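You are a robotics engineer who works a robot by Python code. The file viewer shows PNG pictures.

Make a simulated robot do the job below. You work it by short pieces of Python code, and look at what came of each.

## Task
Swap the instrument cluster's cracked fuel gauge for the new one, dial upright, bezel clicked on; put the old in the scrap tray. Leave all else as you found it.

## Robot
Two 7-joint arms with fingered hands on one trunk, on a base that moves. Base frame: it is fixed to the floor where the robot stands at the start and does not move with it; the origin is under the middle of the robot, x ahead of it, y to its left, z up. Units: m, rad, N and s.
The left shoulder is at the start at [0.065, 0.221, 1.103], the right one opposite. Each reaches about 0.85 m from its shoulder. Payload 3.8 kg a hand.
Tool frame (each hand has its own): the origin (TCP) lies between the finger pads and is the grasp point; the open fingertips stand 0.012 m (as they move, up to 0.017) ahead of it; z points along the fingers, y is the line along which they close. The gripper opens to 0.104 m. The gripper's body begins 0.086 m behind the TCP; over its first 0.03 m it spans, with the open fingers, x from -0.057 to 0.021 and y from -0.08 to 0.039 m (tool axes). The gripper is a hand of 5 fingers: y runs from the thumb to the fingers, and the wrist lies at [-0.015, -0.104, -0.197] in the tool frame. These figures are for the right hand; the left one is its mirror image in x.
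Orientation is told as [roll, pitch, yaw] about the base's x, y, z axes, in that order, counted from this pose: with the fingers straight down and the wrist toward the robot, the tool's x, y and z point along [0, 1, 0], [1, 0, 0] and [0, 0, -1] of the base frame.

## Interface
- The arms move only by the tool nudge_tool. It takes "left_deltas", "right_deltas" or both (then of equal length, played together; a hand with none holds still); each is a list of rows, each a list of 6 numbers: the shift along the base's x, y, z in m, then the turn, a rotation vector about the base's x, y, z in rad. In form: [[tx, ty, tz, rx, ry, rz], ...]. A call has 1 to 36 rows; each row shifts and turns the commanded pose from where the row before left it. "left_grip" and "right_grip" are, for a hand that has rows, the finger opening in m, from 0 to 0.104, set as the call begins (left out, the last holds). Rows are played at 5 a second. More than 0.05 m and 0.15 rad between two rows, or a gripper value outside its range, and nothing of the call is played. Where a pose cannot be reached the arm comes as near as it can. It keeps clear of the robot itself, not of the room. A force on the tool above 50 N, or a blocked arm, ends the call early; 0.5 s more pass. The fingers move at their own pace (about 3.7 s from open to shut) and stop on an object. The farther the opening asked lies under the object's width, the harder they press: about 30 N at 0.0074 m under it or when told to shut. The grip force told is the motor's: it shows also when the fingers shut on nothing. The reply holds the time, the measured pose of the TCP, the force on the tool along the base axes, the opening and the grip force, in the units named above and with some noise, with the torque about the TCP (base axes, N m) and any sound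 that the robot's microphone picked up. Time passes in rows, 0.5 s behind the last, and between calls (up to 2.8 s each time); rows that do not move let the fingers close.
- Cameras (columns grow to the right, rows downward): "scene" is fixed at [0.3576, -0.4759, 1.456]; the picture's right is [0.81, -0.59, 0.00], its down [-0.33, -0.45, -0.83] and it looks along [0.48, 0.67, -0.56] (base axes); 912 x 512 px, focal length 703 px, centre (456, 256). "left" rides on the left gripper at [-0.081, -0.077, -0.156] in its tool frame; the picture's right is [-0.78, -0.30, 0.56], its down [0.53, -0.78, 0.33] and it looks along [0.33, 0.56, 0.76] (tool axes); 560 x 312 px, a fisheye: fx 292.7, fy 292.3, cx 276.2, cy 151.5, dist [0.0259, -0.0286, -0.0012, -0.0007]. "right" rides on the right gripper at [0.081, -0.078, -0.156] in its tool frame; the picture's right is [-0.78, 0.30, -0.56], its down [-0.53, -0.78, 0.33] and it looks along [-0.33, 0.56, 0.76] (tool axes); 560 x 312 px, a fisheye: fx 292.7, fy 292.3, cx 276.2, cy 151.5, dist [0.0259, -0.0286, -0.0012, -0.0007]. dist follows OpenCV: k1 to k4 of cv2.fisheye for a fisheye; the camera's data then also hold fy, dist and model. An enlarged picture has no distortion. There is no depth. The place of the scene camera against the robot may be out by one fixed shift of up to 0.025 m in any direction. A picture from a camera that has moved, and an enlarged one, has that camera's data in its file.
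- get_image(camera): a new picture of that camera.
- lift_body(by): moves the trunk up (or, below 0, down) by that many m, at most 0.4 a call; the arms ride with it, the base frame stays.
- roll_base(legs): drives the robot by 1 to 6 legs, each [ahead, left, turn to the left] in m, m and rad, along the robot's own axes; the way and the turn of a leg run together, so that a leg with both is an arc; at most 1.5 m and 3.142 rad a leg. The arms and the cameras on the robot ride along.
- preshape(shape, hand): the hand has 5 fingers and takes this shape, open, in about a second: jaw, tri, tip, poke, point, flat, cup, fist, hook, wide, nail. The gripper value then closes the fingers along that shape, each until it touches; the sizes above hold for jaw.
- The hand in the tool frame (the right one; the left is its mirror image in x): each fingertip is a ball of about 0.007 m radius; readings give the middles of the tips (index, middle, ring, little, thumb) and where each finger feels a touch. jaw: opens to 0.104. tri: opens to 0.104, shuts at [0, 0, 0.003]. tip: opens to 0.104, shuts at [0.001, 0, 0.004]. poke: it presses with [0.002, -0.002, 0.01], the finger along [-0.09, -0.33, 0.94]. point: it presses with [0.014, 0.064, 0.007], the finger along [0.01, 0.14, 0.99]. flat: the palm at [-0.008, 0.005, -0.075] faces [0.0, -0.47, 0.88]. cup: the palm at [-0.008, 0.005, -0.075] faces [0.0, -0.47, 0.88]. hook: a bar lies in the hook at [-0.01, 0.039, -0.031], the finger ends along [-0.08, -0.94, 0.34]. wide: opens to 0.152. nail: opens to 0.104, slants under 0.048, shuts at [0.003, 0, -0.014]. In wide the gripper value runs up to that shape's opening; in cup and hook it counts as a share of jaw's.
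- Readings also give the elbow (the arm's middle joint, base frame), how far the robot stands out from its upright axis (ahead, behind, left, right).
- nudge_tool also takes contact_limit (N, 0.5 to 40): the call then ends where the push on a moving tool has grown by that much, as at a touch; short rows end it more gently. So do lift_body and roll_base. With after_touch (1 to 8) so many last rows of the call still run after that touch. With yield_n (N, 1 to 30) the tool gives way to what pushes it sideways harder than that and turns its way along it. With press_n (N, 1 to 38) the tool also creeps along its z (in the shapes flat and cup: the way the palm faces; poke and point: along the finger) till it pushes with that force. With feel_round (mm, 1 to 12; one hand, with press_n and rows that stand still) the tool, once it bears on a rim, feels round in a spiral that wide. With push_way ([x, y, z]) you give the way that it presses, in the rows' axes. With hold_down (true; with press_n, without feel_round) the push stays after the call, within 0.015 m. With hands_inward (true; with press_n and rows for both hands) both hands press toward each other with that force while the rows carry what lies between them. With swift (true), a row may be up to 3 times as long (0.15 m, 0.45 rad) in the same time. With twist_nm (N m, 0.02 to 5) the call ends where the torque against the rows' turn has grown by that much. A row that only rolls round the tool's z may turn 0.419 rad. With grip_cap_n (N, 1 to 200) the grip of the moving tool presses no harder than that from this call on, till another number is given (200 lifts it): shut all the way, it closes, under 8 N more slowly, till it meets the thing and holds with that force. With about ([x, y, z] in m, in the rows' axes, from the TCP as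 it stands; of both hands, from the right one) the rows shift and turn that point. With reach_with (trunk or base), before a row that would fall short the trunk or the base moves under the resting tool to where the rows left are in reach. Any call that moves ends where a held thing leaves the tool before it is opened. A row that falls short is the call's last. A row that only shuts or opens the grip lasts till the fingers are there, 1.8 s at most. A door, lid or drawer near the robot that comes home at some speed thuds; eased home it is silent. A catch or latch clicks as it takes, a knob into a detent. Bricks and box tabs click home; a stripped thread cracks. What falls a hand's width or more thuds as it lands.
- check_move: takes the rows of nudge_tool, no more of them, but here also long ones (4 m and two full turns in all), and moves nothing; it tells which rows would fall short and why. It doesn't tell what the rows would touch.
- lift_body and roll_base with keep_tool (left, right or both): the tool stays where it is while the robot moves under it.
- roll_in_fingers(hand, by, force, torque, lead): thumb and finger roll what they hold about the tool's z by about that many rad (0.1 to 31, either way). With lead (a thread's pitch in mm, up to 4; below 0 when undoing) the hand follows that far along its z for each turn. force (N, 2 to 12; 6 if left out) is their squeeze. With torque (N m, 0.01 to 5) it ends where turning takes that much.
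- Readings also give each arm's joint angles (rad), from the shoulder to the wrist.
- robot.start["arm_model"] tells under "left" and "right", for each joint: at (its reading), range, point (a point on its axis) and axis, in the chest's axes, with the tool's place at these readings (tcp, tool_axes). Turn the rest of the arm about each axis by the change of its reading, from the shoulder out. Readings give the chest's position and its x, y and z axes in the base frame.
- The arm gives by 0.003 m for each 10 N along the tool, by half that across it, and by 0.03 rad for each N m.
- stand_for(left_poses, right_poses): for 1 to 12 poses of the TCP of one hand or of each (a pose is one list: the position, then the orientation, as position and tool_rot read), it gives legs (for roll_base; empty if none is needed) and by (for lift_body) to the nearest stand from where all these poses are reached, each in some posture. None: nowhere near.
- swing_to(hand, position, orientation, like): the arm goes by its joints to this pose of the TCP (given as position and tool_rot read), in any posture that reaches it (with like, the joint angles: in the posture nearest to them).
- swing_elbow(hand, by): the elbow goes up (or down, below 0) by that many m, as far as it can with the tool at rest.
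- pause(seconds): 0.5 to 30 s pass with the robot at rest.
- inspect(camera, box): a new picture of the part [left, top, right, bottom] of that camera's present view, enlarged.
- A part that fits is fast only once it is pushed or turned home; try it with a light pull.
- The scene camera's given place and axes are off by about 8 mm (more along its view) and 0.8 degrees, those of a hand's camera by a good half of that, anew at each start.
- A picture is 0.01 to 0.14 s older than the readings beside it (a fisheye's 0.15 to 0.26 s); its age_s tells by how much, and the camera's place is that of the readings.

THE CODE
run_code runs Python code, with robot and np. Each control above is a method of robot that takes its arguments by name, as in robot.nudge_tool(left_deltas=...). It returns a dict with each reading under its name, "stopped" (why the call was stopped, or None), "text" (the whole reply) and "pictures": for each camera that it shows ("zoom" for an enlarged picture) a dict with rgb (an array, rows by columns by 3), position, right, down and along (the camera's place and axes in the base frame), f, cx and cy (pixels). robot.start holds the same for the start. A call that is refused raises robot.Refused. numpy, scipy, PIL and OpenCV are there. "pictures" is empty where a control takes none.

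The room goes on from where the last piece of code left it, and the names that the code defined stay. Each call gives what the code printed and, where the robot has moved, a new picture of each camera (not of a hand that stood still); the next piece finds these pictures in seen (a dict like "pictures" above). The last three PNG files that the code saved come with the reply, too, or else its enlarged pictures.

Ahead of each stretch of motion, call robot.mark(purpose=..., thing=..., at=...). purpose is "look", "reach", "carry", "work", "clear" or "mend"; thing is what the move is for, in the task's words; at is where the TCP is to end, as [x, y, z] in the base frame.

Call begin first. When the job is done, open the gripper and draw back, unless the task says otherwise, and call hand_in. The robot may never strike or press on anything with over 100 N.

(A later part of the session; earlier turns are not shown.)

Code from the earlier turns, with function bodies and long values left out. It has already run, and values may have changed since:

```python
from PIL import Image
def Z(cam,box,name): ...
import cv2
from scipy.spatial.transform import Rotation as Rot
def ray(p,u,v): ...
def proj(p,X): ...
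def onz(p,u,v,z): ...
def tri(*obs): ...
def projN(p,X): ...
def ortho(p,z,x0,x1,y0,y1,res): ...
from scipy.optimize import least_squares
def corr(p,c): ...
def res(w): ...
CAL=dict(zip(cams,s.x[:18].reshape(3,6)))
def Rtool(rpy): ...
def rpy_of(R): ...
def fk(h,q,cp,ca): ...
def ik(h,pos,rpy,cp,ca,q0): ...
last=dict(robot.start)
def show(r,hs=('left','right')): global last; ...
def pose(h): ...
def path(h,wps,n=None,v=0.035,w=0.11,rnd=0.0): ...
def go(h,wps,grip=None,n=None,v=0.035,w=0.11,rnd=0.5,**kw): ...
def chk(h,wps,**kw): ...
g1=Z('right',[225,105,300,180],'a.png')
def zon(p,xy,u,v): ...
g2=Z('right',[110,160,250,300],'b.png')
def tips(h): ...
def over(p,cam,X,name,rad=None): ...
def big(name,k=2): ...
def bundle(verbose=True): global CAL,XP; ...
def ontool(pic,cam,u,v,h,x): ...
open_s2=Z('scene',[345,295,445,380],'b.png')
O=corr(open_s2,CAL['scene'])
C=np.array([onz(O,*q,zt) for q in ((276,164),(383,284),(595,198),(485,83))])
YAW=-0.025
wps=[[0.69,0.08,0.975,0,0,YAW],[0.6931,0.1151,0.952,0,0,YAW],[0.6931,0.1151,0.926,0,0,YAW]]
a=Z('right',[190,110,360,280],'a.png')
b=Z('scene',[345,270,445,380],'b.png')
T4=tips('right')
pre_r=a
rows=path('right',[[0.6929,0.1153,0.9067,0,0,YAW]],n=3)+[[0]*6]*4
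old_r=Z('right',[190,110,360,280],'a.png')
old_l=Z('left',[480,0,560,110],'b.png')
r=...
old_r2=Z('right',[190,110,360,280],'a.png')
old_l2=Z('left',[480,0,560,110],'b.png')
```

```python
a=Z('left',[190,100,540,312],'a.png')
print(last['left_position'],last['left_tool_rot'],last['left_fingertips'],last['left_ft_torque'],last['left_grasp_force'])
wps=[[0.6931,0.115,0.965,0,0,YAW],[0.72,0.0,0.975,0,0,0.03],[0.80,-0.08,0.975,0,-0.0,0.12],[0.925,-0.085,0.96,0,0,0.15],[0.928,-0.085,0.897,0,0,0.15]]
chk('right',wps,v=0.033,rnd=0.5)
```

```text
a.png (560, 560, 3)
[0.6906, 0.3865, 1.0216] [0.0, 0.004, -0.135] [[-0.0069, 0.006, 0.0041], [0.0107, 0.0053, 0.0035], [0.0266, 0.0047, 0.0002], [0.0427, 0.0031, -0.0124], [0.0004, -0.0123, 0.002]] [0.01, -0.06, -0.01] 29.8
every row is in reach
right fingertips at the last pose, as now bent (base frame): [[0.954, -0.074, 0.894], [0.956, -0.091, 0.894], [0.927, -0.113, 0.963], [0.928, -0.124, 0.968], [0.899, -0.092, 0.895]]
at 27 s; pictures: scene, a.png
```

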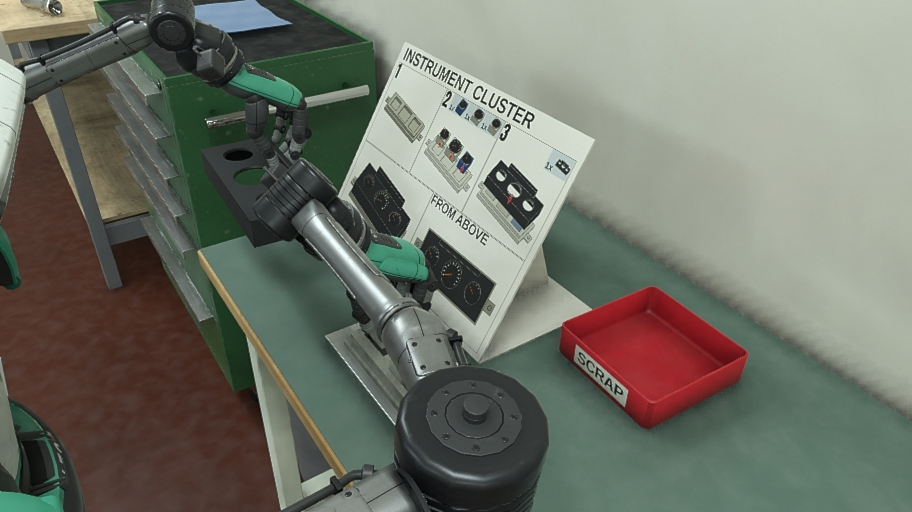

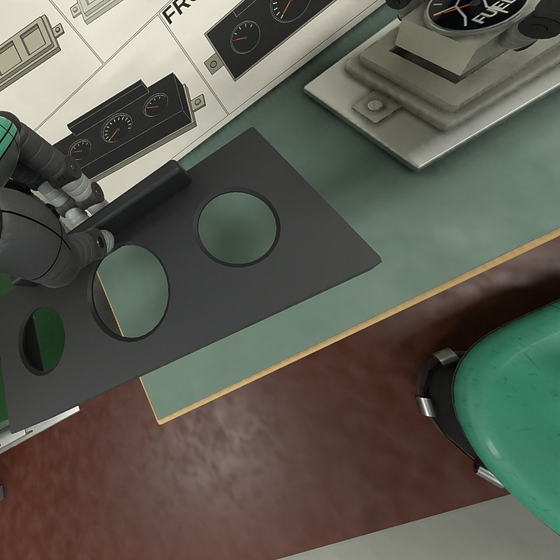

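```python
robot.mark(purpose='carry',thing='cracked fuel gauge',at=[0.928,-0.085,0.887])
r=go('right',wps,v=0.033)
if r['stopped'] is None:
    r=show(robot.nudge_tool(right_deltas=[[0,0,-0.003,0,0,0]]*2+[[0,0,-0.002,0,0,0]]*6,contact_limit=2.5),('right',))
emp_l=Z('left',[480,0,560,110],'b.png')
emp_s=Z('scene',[345,295,445,380],'c.png')
```

```text
t 30.6 stopped: None
right position=[0.9294, -0.0885, 0.8992] tool_rot=[-0.004, -0.003, 0.147] force=[0.3, -0.5, -0.9] ft_torque=[0.0, 0.0, -0.03] grip_width=0.0381 grasp_force=20.2
  > left_touch: [[-0.0069, 0.0015, 0.0044], [0.0115, 0.0009, 0.0047], [0.0269, 0.0006, 0.0004], [0.0427, 0.0002, -0.009], [-0.0001, -0.0081, 0.0017]]
  > right_touch: [[0.0095, 0.0233, 0.0044], [-0.0088, 0.0231, 0.0041], -, -, [0.0003, -0.025, 0.0029]]
  > right joints allow a turn about the tool's z of: [0.873, -0.175]
t 32.3 stopped: stopped in row 6 (right hand): the force on the tool changed by as much as was asked; the commanded pose now lies on the row's line, as far along as the tool got
right position=[0.9301, -0.0876, 0.8897] tool_rot=[-0.004, -0.003, 0.147] force=[-0.1, 0.7, -0.8] ft_torque=[-0.03, 0.01, 0.02] grip_width=0.0382 grasp_force=20.7
  > left_touch: [[-0.0075, 0.0023, 0.004], [0.0104, 0.0009, 0.0042], [0.0269, 0.0006, -0.0004], [0.0429, -0.0006, -0.0084], [0.0001, -0.0074, 0.002]]
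  > right_touch: [[0.009, 0.0233, 0.0045], [-0.0083, 0.0231, 0.0033], -, -, [0.0006, -0.0251, 0.003]]
  > right joints allow a turn about the tool's z of: [0.873, -0.175]
  > stopped in row 6 (right hand): the force on the tool changed by as much as was asked; the commanded pose now lies on the row's line, as far along as the tool got
b.png (560, 560, 3)
c.png (512, 912, 3)
at 32 s; pictures: scene, right, b.png, c.png
```

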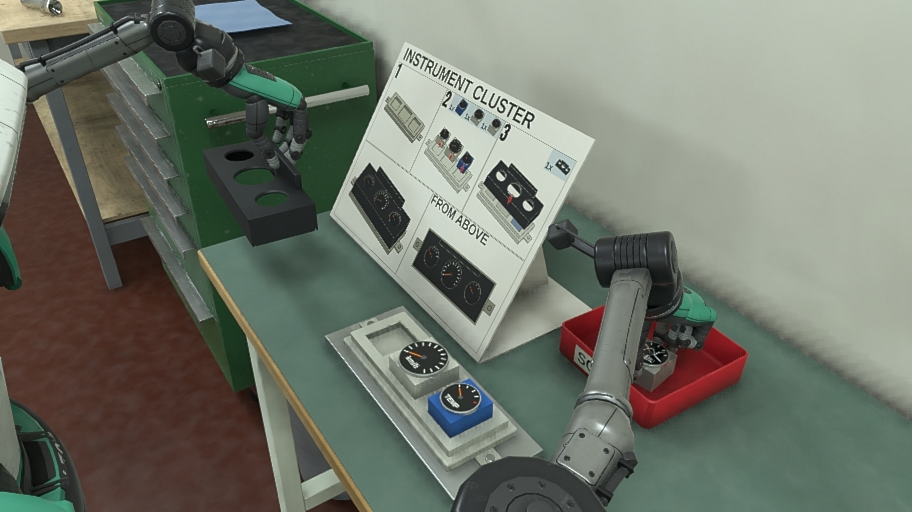

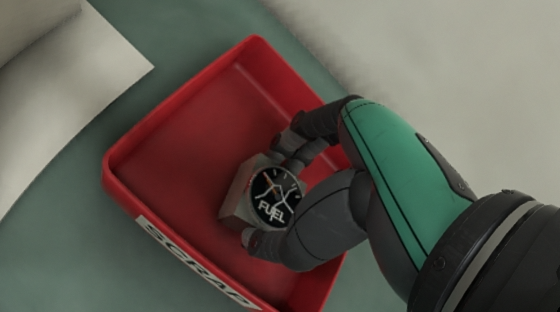

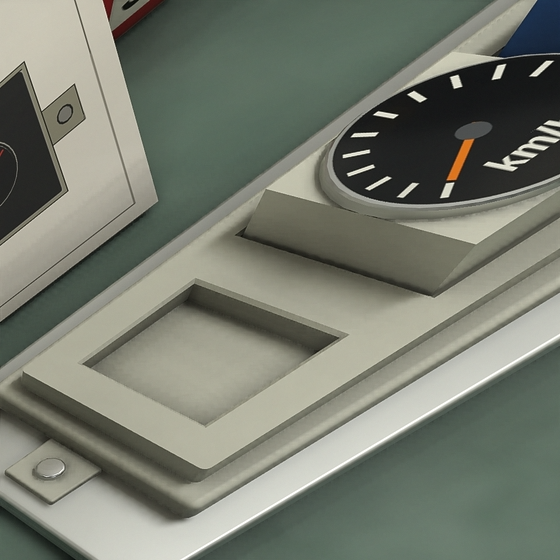

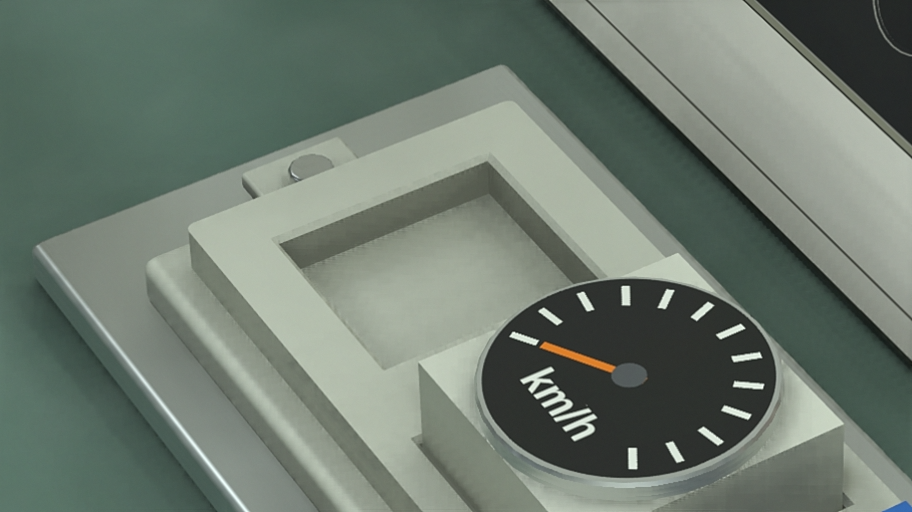

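```python
GN=(XP['g FR']+XP['g BL'])/2;print(GN)
wps=[[0.928,-0.088,0.955,0,0,0.147],[0.89,-0.115,0.965,0,0,0.14],[0.64,-0.325,0.955,0,0,0.092],[GN[0],GN[1],0.935,0,0,0.092],[GN[0],GN[1],0.907,0,0,0.092]]
rows=[[0]*6]*3+path('right',wps,v=0.035,rnd=0.5)
t=robot.check_move(right_deltas=rows)['text'];print(t)
if t.startswith('every row'):
    robot.mark(purpose='clear',thing='cracked fuel gauge',at=[0.928,-0.088,0.955])
    r=show(robot.nudge_tool(right_deltas=rows[:1],right_grip=0.06),('right',))
    robot.mark(purpose='reach',thing='new fuel gauge',at=[float(GN[0]),float(GN[1]),0.885])
    r=show(robot.nudge_tool(right_deltas=rows[3:],right_grip=0.072),('right',))
    a=Z('right',[190,110,360,280],'a.png')
```

```text
[ 0.6146 -0.3442  0.892 ]
every row is in reach
right fingertips at the last pose, as now bent (base frame): [[0.639, -0.333, 0.902], [0.641, -0.351, 0.902], [0.61, -0.37, 0.971], [0.611, -0.382, 0.976], [0.583, -0.346, 0.903]]
t 33.9 stopped: None
right position=[0.9302, -0.0877, 0.8898] tool_rot=[-0.004, -0.004, 0.147] force=[-0.4, -0.4, 0.4] ft_torque=[-0.02, 0.01, -0.02] grip_width=0.0607 grasp_force=0.0
  > left_mean force: [-0.04, -0.16, -1.1]
  > left_touch: [[-0.0071, 0.0019, 0.0037], [0.0112, 0.0007, 0.0041], [0.0265, 0.0017, -0.0006], [0.0433, 0.001, -0.0085], [0.0003, -0.0082, 0.0025]]
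  > right_mean force: [-0.04, -0.16, 0.21]
  > right joints allow a turn about the tool's z of: [0.873, -0.175]
t 37.7 stopped: None
right position=[0.6144, -0.3444, 0.9061] tool_rot=[0.004, -0.001, 0.095] force=[-1.1, -0.4, 0.3] ft_torque=[0.0, 0.02, 0.02] grip_width=0.0732 grasp_force=0.0
  > left_touch: [[-0.0072, 0.0021, 0.0042], [0.0105, 0.0009, 0.0041], [0.0273, 0.0011, 0.0012], [0.0434, 0.0002, -0.0089], [-0.0003, -0.0083, 0.0033]]
  > right joints allow a turn about the tool's z of: [1.396, -0.175]
a.png (560, 560, 3)
at 38 s; pictures: scene, right, a.png
```

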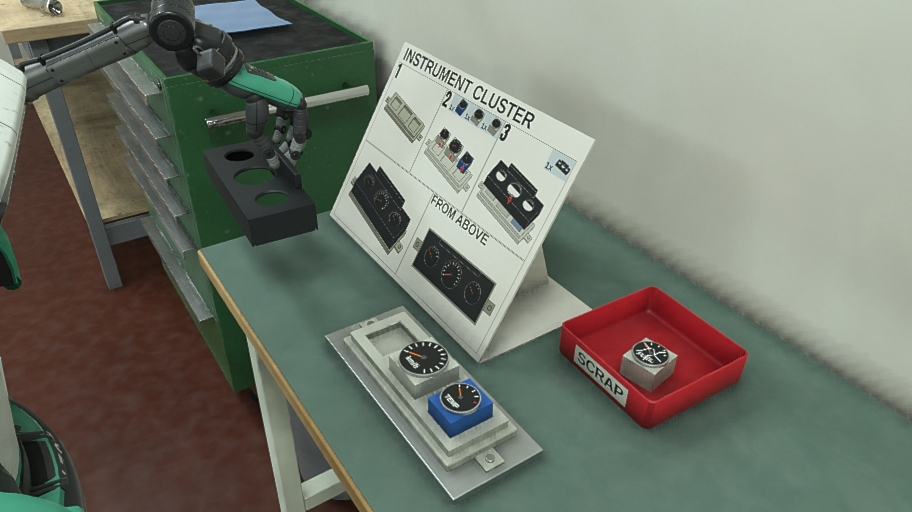

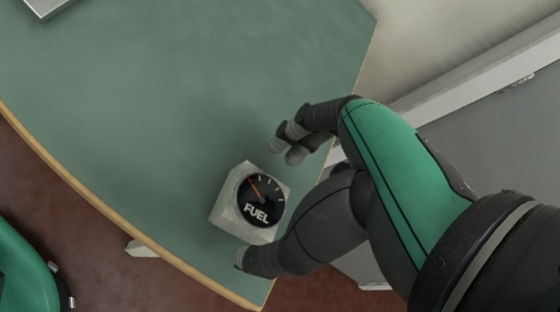

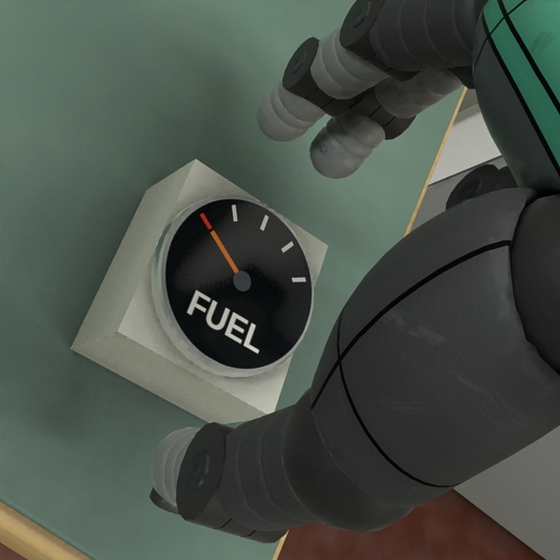

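```python
pre_n=a
GM={'FL':(-.024,.022,0),'FR':(-.024,-.022,0),'BR':(.024,-.022,0),'BL':(.024,.022,0),'FLb':(-.024,.022,-.0285),'BLb':(.024,.022,-.0285),'c':(0,0,.0037)}
def fitg(p,cam,uv,x0):
    q=corr(p,CAL[cam])
    def f(w): return np.concatenate([proj(q,w[:3]+Rot.from_euler('z',w[3]).apply(GM[k]))-v for k,v in uv.items()])
    s=least_squares(f,x0,x_scale=[.001,.001,.001,.01]);return s.x,s.fun.round(1)
wn,e=fitg(pre_n,'right',{'FL':(118,331),'FR':(273,414),'BR':(328,246),'BL':(196,158),'FLb':(71,348),'BLb':(147,190),'c':(242,281)},[.61,-.34,.89,.09]);print(wn,e)
print(fitg(pre_r,'right',{'FL':(121,341),'BR':(335,250),'BL':(201,161),'c':(247,284)},[.69,.11,.91,.0]))
def gam(im,g=0.6): return (255*(im/255.)**g).astype(np.uint8)
im=np.hstack([cv2.resize(gam(p['rgb'])[140:440,60:360],None,fx=2,fy=2,interpolation=cv2.INTER_CUBIC) for p in (pre_r,pre_n)]);Image.fromarray(im).save('a.png')
print(tri((corr(pre_n,CAL['right']),242,281),(corr(g1,CAL['right']),320,265),(corr(g2,CAL['right']),426,409)))
```

```text
[ 0.6162 -0.3438  0.8865  0.0898] [ 0.7 -1.   0.   1.5  0.1 -0.9 -0.1  0.7  0.2  0.1 -0.3  0.2 -0.8 -0.5]
(array([ 0.6928,  0.1155,  0.9128, -0.025 ]), array([ 0.4, -1.6,  0.5, -1. , -1.2, -0.1,  0.2,  2.8]))
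(array([ 0.6147, -0.3439,  0.8949]), [0.0017, 0.0007, 0.0011])
at 38 s; pictures: a.png
```

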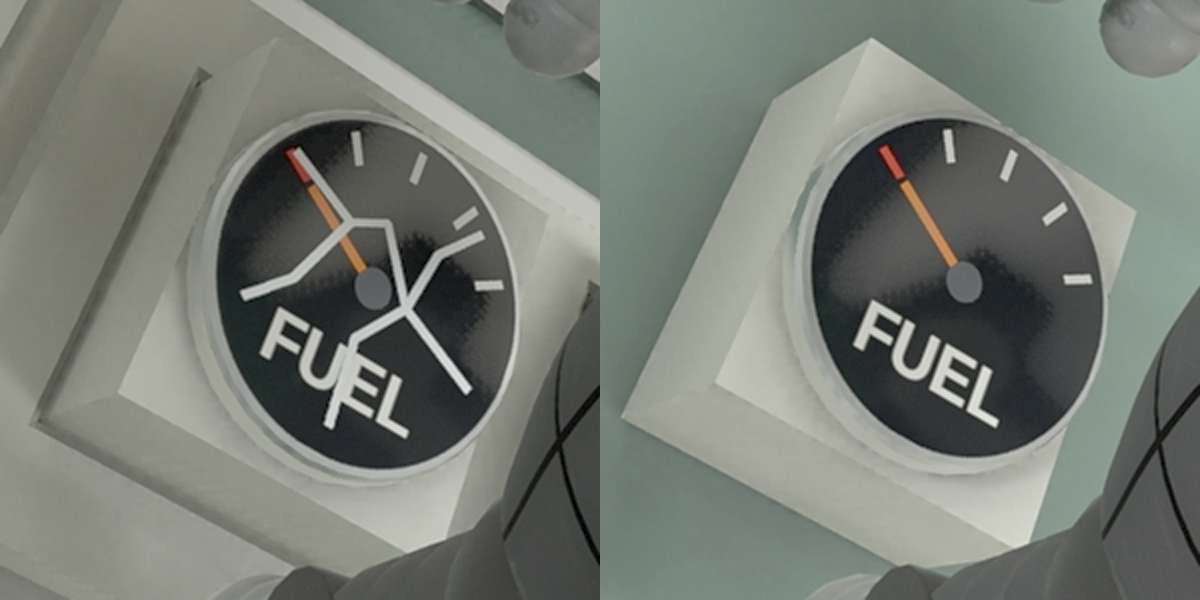

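```python
rows=path('right',[[0.6163,-0.3440,0.8815,0.002,0.001,0.092]],n=3)
r=show(robot.nudge_tool(right_deltas=rows,right_grip=0.06),('right',))
r=show(robot.nudge_tool(right_deltas=[[0]*6]*4,right_grip=0.033),('right',))
print(r['right_fingertips'])
new_r=Z('right',[190,110,360,280],'a.png')
def side(ps,name,box=(100,420,90,410),k=2): Image.fromarray(np.hstack([cv2.resize(gam(p['rgb'])[box[0]:box[1],box[2]:box[3]],None,fx=k,fy=k,interpolation=cv2.INTER_CUBIC) for p in ps])).save(name)
side([old_r2,new_r],'a.png')
```

```text
t 38.8 stopped: None
right position=[0.6144, -0.3441, 0.8822] tool_rot=[0.004, 0.001, 0.092] force=[-0.3, -0.2, 0.4] ft_torque=[-0.04, 0.0, 0.01] grip_width=0.0589 grasp_force=0.1
  > left_touch: [[-0.0065, 0.0021, 0.0037], [0.0099, 0.0011, 0.0045], [0.027, 0.0003, -0.0002], [0.0422, -0.0009, -0.0095], [-0.0003, -0.0083, 0.0026]]
  > right joints allow a turn about the tool's z of: [5.76, -0.175]
t 40.8 stopped: None
right position=[0.6144, -0.3442, 0.8822] tool_rot=[0.005, 0.0, 0.089] force=[0.7, 0.5, -0.5] ft_torque=[0.02, 0.0, 0.0] grip_width=0.0377 grasp_force=19.7
  > left_mean force: [0.09, -0.18, -0.92]
  > left_touch: [[-0.0071, 0.0032, 0.004], [0.01, 0.0024, 0.004], [0.0268, 0.001, -0.0002], [0.0436, 0.0003, -0.0092], [0.0, -0.0077, 0.0012]]
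  > right_mean force: [0.01, -0.02, 0.08]
  > right_touch: [[0.0098, 0.024, 0.0038], [-0.0091, 0.0235, 0.0039], -, -, [-0.0003, -0.0242, 0.0028]]
  > right joints allow a turn about the tool's z of: [5.76, -0.175]
[[0.0087, 0.0293, 0.0045], [-0.0093, 0.0287, 0.0039], [-0.0251, -0.0061, -0.0651], [-0.0373, -0.0062, -0.0696], [0.0, -0.0287, 0.0029]]
a.png (560, 560, 3)
at 41 s; pictures: scene, right, a.png
```

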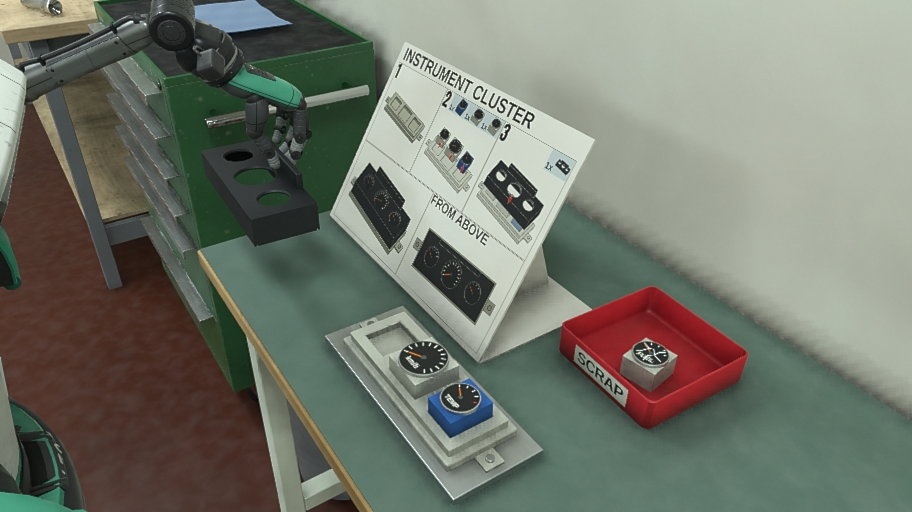

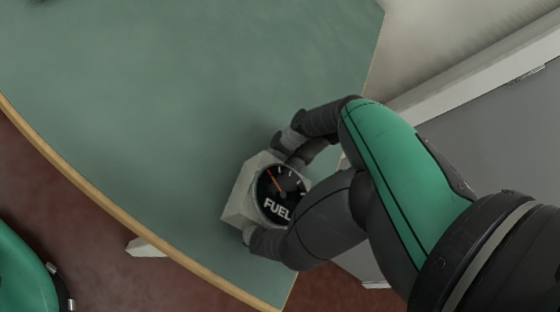

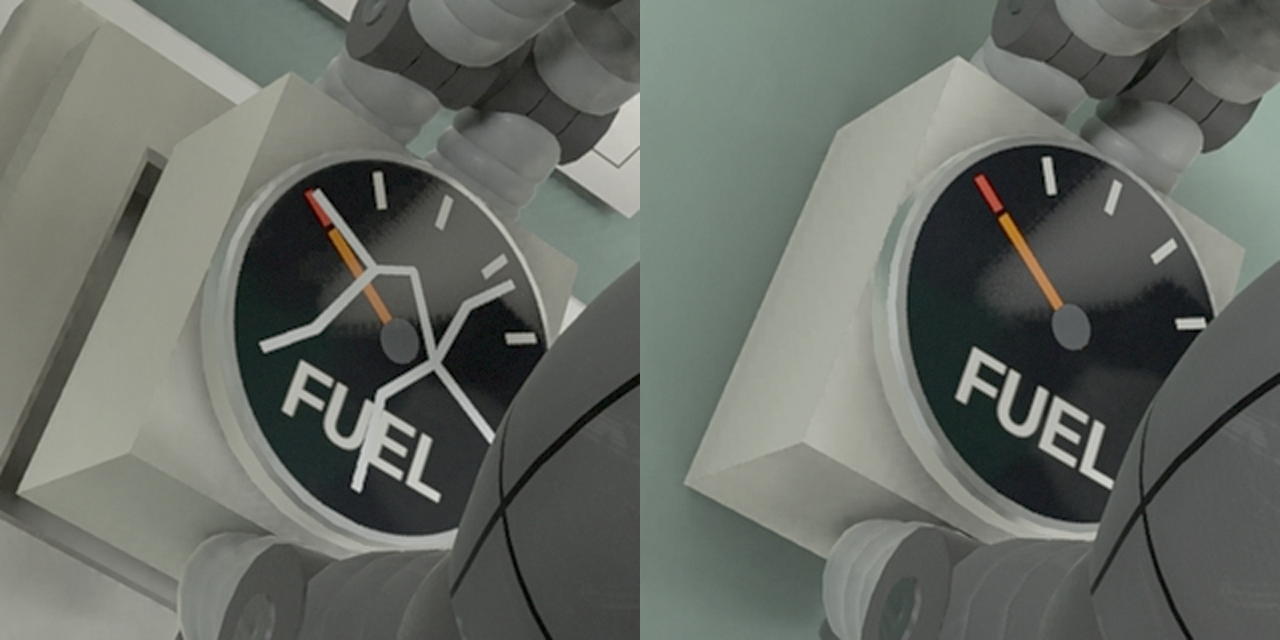

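```python
wps=[[0.616,-0.34,0.925,0,0,0.085],[0.645,-0.20,0.965,0,0,0.05],[0.69,0.095,0.965,0,0,YAW],[0.6928,0.116,0.95,0,0,YAW],[0.6928,0.116,0.923,0,0,YAW]]
chk('right',wps,v=0.033,rnd=0.5)
robot.mark(purpose='carry',thing='new fuel gauge',at=[0.693,0.115,0.905])
r=go('right',wps,v=0.031,rnd=0.4)
nr=Z('right',[190,110,360,280],'a.png');nl=Z('left',[480,0,560,110],'b.png')
side([old_r2,nr],'a.png',box=(100,420,60,400));side([old_l2,nl],'b.png',box=(170,490,50,390))
```

```text
every row is in reach
right fingertips at the last pose, as now bent (base frame): [[0.723, 0.125, 0.918], [0.722, 0.107, 0.918], [0.687, 0.092, 0.987], [0.687, 0.08, 0.993], [0.666, 0.117, 0.919]]
t 45.3 stopped: None
right position=[0.6931, 0.1167, 0.9209] tool_rot=[-0.007, -0.002, -0.019] force=[0.4, 0.2, -1.1] ft_torque=[-0.04, 0.01, 0.02] grip_width=0.0384 grasp_force=22.7
  > left_touch: [[-0.0068, 0.003, 0.0046], [0.01, 0.002, 0.0039], [0.0265, -0.0006, 0.0001], [0.0426, -0.0012, -0.0095], [-0.0004, -0.0077, 0.0022]]
  > right_touch: [[0.01, 0.024, 0.0041], [-0.0093, 0.0238, 0.004], -, -, [-0.0009, -0.0233, 0.0024]]
  > right joints allow a turn about the tool's z of: [1.222, -1.047]
a.png (560, 560, 3)
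b.png (560, 560, 3)
at 45 s; pictures: scene, right, a.png, b.png
```

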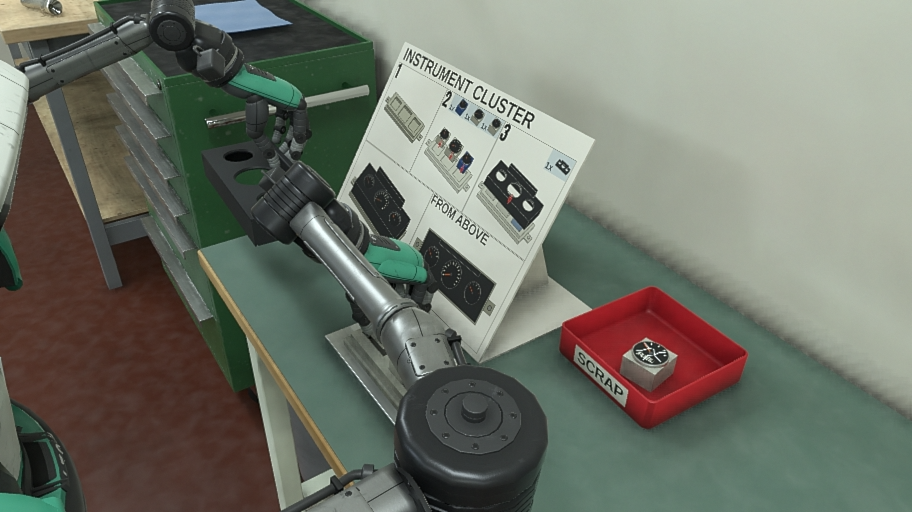

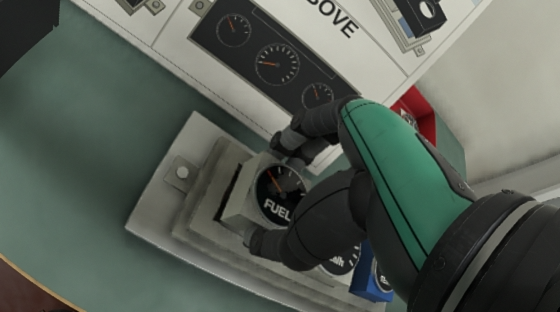

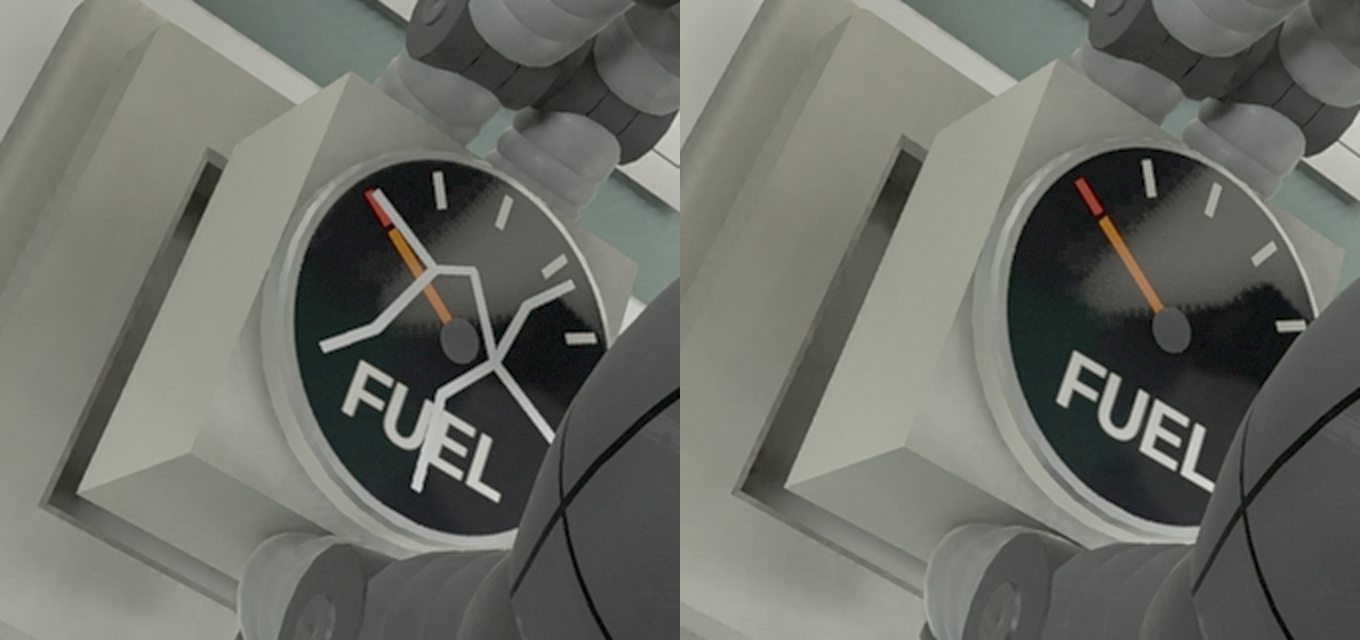

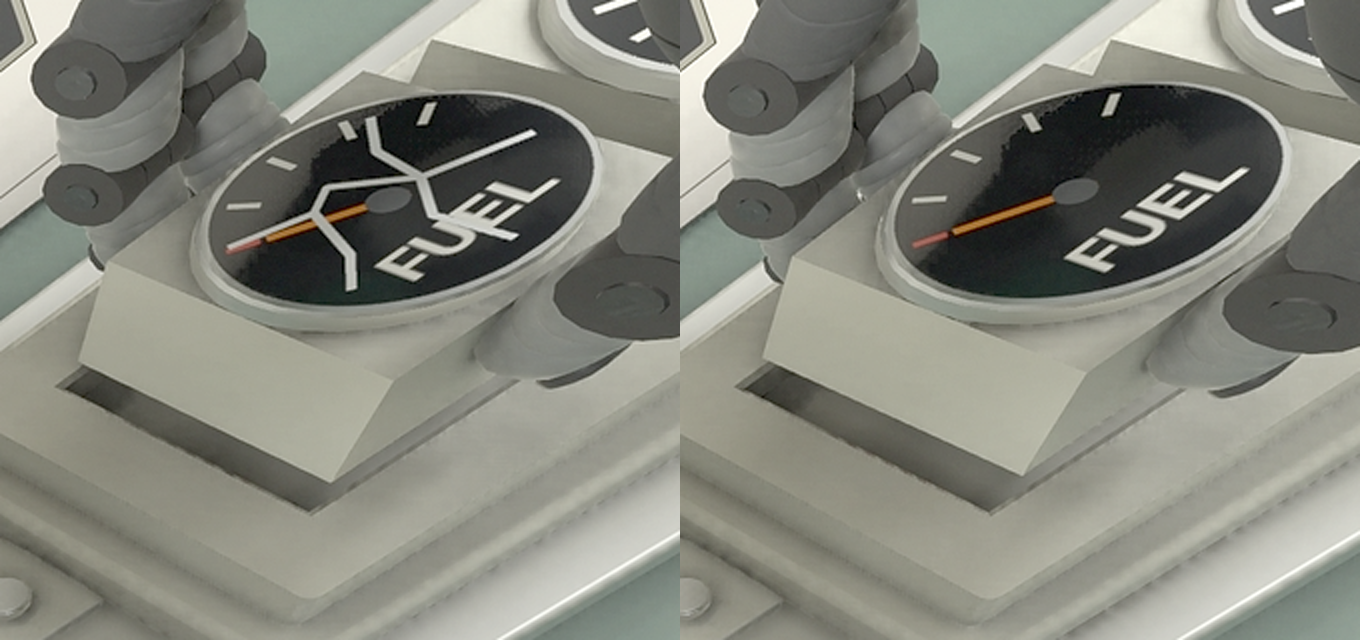

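```python
def t2(pr,pl,a,b,off):
    return tri((corr(pr,CAL['right']),60+(a[0]-off)/2,100+a[1]/2),(corr(pl,CAL['left']),50+(b[0]-off)/2,170+b[1]/2))
N={k:t2(nr,nl,*v,680) for k,v in dict(FLb=((783,486),(1026,477)),BLb=((940,131),(763,357)),FL=((905,447),(1086,373)),BL=((1057,58),(791,256)),BR=((1343,249),(1044,64)),c=((1171,330),(1075,192)),pFL=((731,492),(991,516)),pBL=((902,133),(735,387))).items()}
Od={k:t2(old_r2,old_l2,*v,0) for k,v in dict(FLb=((77,493),(332,482)),BLb=((236,143),(79,361)),FL=((191,453),(391,381)),BL=((349,72),(107,262)),BR=((638,265),(361,71)),c=((459,340),(389,199)),pFL=((39,504),(311,516)),pBL=((209,146),(55,387))).items()}
for k in N: print(k,N[k],Od[k])
for D in (N,Od):
    print('edge mid - rim mid',(D['FLb'][0]+D['BLb'][0]-D['pFL'][0]-D['pBL'][0])/2,'yaws',[np.arctan2(*(D[b][0]-D[a][0])[[1,0]]).round(3) for a,b in (('FLb','BLb'),('FL','BL'),('pFL','pBL'))])
print('old seated c',tri((corr(old_r,CAL['right']),290,271),(corr(old_l,CAL['left']),225,305)))
L=corr(emp_l,CAL['left']);zr_=(N['pFL'][0][2]+N['pBL'][0][2])/2
P=np.array([onz(L,*q,zr_) for q in ((205.5,428),(77.5,363.5),(196,279),(350,334))]);print(P,P.mean(0))
```

```text
FLb (array([0.6701, 0.1379, 0.9001]), [0.0006, 0.0006]) (array([0.6706, 0.1379, 0.8971]), [0.0015, 0.0015])
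BLb (array([0.7197, 0.1367, 0.8995]), [0.0002, 0.0002]) (array([0.7201, 0.136 , 0.8961]), [0.0011, 0.0011])
FL (array([0.6715, 0.1359, 0.925 ]), [0.0007, 0.0007]) (array([0.6718, 0.1365, 0.9226]), [0.0014, 0.0014])
BL (array([0.7202, 0.1364, 0.9269]), [0.0002, 0.0002]) (array([0.7209, 0.1355, 0.923 ]), [0.0009, 0.0009])
BR (array([0.7205, 0.0904, 0.9257]), [0.0, 0.0]) (array([0.7225, 0.0862, 0.9187]), [0.0008, 0.0008])
c (array([0.6965, 0.1124, 0.9287]), [0.0003, 0.0003]) (array([0.6963, 0.1123, 0.9261]), [0.0011, 0.0011])
pFL (array([0.6705, 0.1397, 0.8895]), [0.0009, 0.0009]) (array([0.6704, 0.1386, 0.8874]), [0.0015, 0.0015])
pBL (array([0.7224, 0.1378, 0.8894]), [0.0003, 0.0003]) (array([0.7233, 0.136 , 0.8857]), [0.001, 0.001])
edge mid - rim mid [-0.0015 -0.0015  0.0104] yaws [np.float64(-0.025), np.float64(0.01), np.float64(-0.036)]
edge mid - rim mid [-0.0015 -0.0003  0.0101] yaws [np.float64(-0.039), np.float64(-0.021), np.float64(-0.049)]
old seated c (array([0.6986, 0.1082, 0.904 ]), [0.0013, 0.0013])
[[0.6713 0.1395 0.8894]
 [0.7227 0.1377 0.8894]
 [0.721  0.0902 0.8894]
 [0.6699 0.0916 0.8894]] [0.6962 0.1148 0.8894]
at 45 s; pictures: none, as the robot has not moved
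```

```python
ns=Z('scene',[345,295,445,380],'a.png')
im=gam(ns['rgb'],0.8).copy()
for dz in (0.0185,0.0185-0.0285):
    for x in C:
        u=proj(O,x+[0,0,dz]);cv2.circle(im,(int(round(u[0])),int(round(u[1]))),3,(255,0,0),1);print(u)
Image.fromarray(im).save('a.png')
```

```text
a.png (512, 912, 3)
[270.4872  91.7384]
[378.6533 210.6199]
[593.4029 125.5167]
[482.1372  11.6583]
[279.1375 202.5285]
[385.5228 323.0936]
[596.0488 236.6602]
[486.7169 121.0804]
at 45 s; pictures: a.png
```

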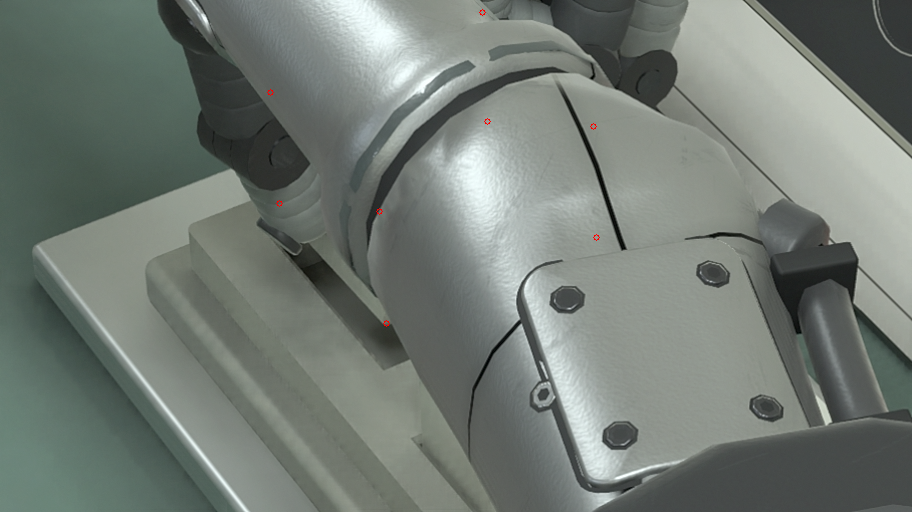

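```python
robot.mark(purpose='work',thing='new fuel gauge',at=[0.6935,0.116,0.903])
rows=[[0.0003,-0.0004,-0.004,0.003,0.001,-0.003],[0.0002,-0.0004,-0.004,0.003,0.001,-0.002]]+[[0,0,-0.002,0,0,0]]*7
r=show(robot.nudge_tool(right_deltas=rows,contact_limit=7),('right',))
nr2=Z('right',[190,110,360,280],'a.png');nl2=Z('left',[480,0,560,110],'b.png')
side([old_r,nr2],'a.png',box=(100,420,60,400));side([old_l,nl2],'b.png',box=(170,490,50,390))
```

```text
t 47.8 stopped: stopped in row 9 (right hand): the force on the tool changed by as much as was asked; the commanded pose now lies on the row's line, as far along as the tool got
right position=[0.6938, 0.1152, 0.9038] tool_rot=[-0.002, 0.004, -0.03] force=[0.1, -0.6, 2.7] ft_torque=[0.0, -0.01, -0.03] grip_width=0.0387 grasp_force=22.4
  > left_touch: [[-0.0066, 0.0029, 0.0039], [0.0096, 0.0008, 0.0035], [0.0269, -0.0009, 0.0006], [0.0428, -0.0009, -0.0086], [-0.0003, -0.0083, 0.0016]]
  > right_touch: [[0.0085, 0.0238, 0.0039], [-0.009, 0.024, 0.0039], -, -, [0.0008, -0.0242, 0.0023]]
  > right joints allow a turn about the tool's z of: [1.396, -1.047]
  > stopped in row 9 (right hand): the force on the tool changed by as much as was asked; the commanded pose now lies on the row's line, as far along as the tool got
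a.png (560, 560, 3)
b.png (560, 560, 3)
at 48 s; pictures: scene, right, a.png, b.png
```

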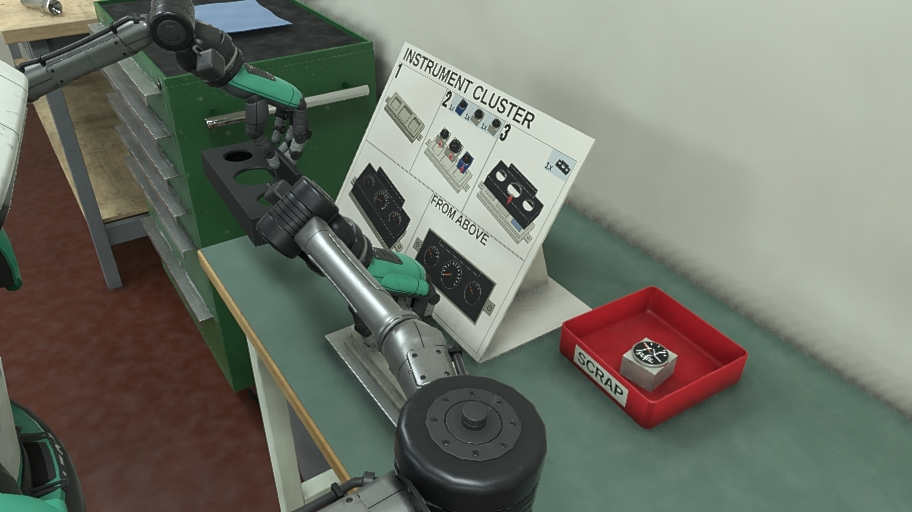

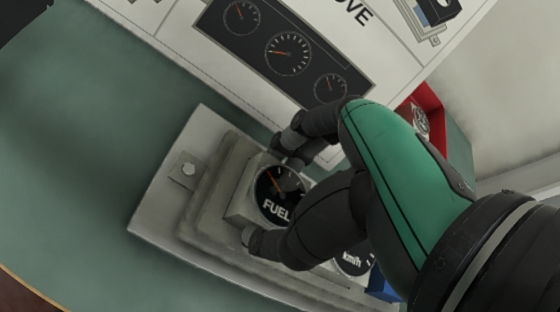

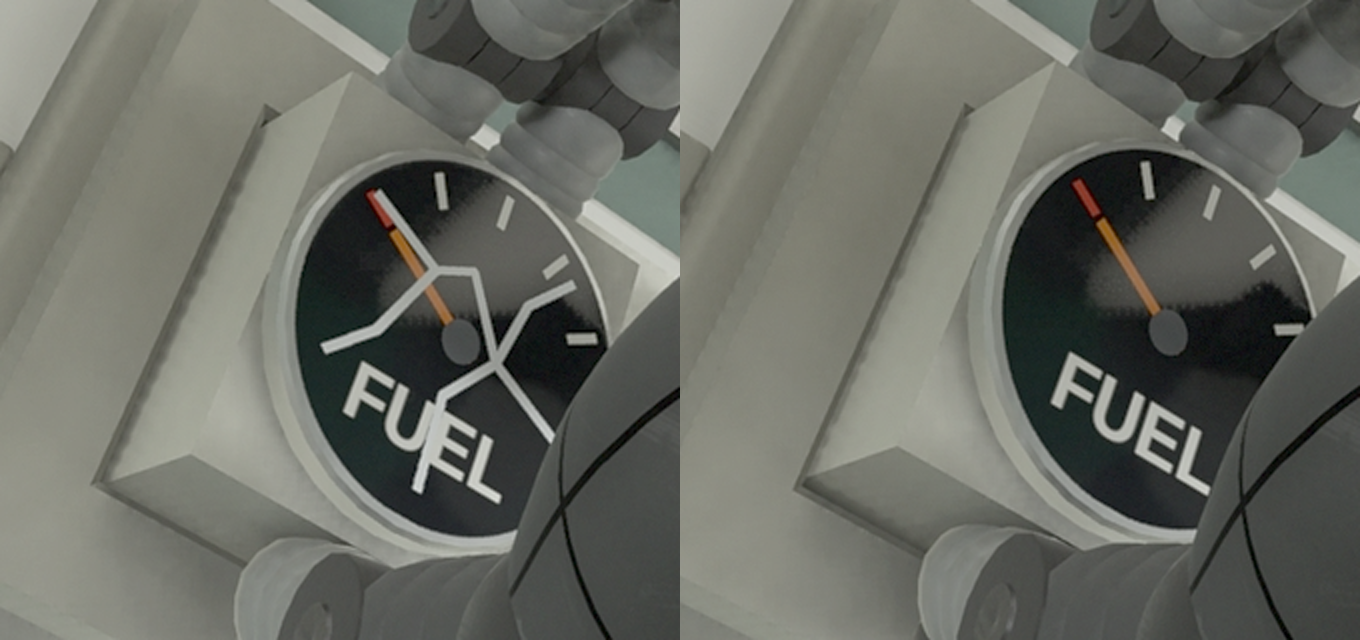

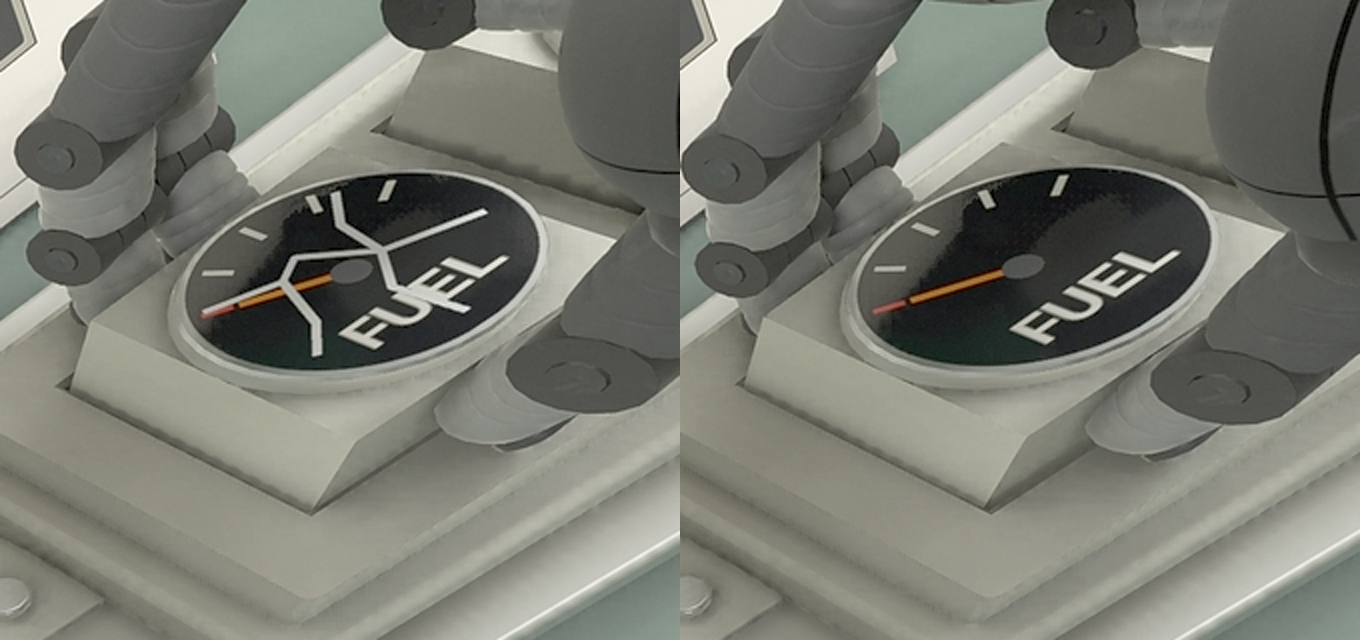

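```python
wps=[[0.6938,0.115,0.955,0,0,YAW],[0.685,0.06,0.98,0,0,YAW],[0.62,-0.30,1.0,0,0,0]]
chk('right',wps,rnd=0.4)
robot.mark(purpose='clear',thing='new fuel gauge',at=wps[-1][:3])
r=show(robot.nudge_tool(right_deltas=[[0]*6],right_grip=0.06),('right',))
r=go('right',wps,grip=0.08,rnd=0.4)
ns=Z('scene',[345,295,445,380],'a.png')
Image.fromarray(np.hstack([open_s2['rgb'][40:420,220:660],ns['rgb'][40:420,220:660],(open_s2['rgb'][40:420,220:660]//2+ns['rgb'][40:420,220:660]//2)])).save('a.png')
bl=Z('left',[190,100,540,312],'b.png');bs=Z('scene',[190,130,330,255],'c.png')
print(pose('left'))
```

```text
every row is in reach
right fingertips at the last pose, as now bent (base frame): [[0.648, -0.29, 0.996], [0.648, -0.307, 0.996], [0.616, -0.324, 1.066], [0.614, -0.336, 1.07], [0.591, -0.299, 0.997]]
t 49.4 stopped: None
right position=[0.6939, 0.1154, 0.9033] tool_rot=[-0.002, 0.006, -0.028] force=[0.9, 0.5, -0.2] ft_torque=[0.0, 0.0, -0.01] grip_width=0.0609 grasp_force=0.0
  > left_mean force: [-0.09, -0.02, -0.65]
  > left_touch: [[-0.006, 0.0037, 0.0041], [0.0099, 0.0014, 0.0036], [0.0264, -0.0008, 0.0002], [0.0425, -0.0017, -0.0089], [0.0, -0.0093, 0.0024]]
  > right_mean force: [-0.13, -0.28, 1.17]
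  > right_touch: [-, [-0.0044, 0.0382, 0.0116], -, -, -]
  > right joints allow a turn about the tool's z of: [1.396, -1.047]
t 53.0 stopped: None
right position=[0.6194, -0.2973, 1.0016] tool_rot=[0.007, -0.006, 0.002] force=[-0.2, -0.2, 0.6] ft_torque=[0.0, -0.02, 0.04] grip_width=0.0776 grasp_force=0.0
  > left_touch: [[-0.0066, 0.0029, 0.0041], [0.0104, 0.0011, 0.0036], [0.0268, -0.0005, -0.0001], [0.0418, -0.0006, -0.0094], [0.0001, -0.008, 0.0018]]
  > right joints allow a turn about the tool's z of: [0.873, -0.349]
a.png (512, 912, 3)
b.png (560, 560, 3)
c.png (512, 912, 3)
(array([0.6904, 0.3863, 1.0218]), array([ 0.   ,  0.004, -0.135]))
at 53 s; pictures: scene, right, a.png, b.png, c.png
```

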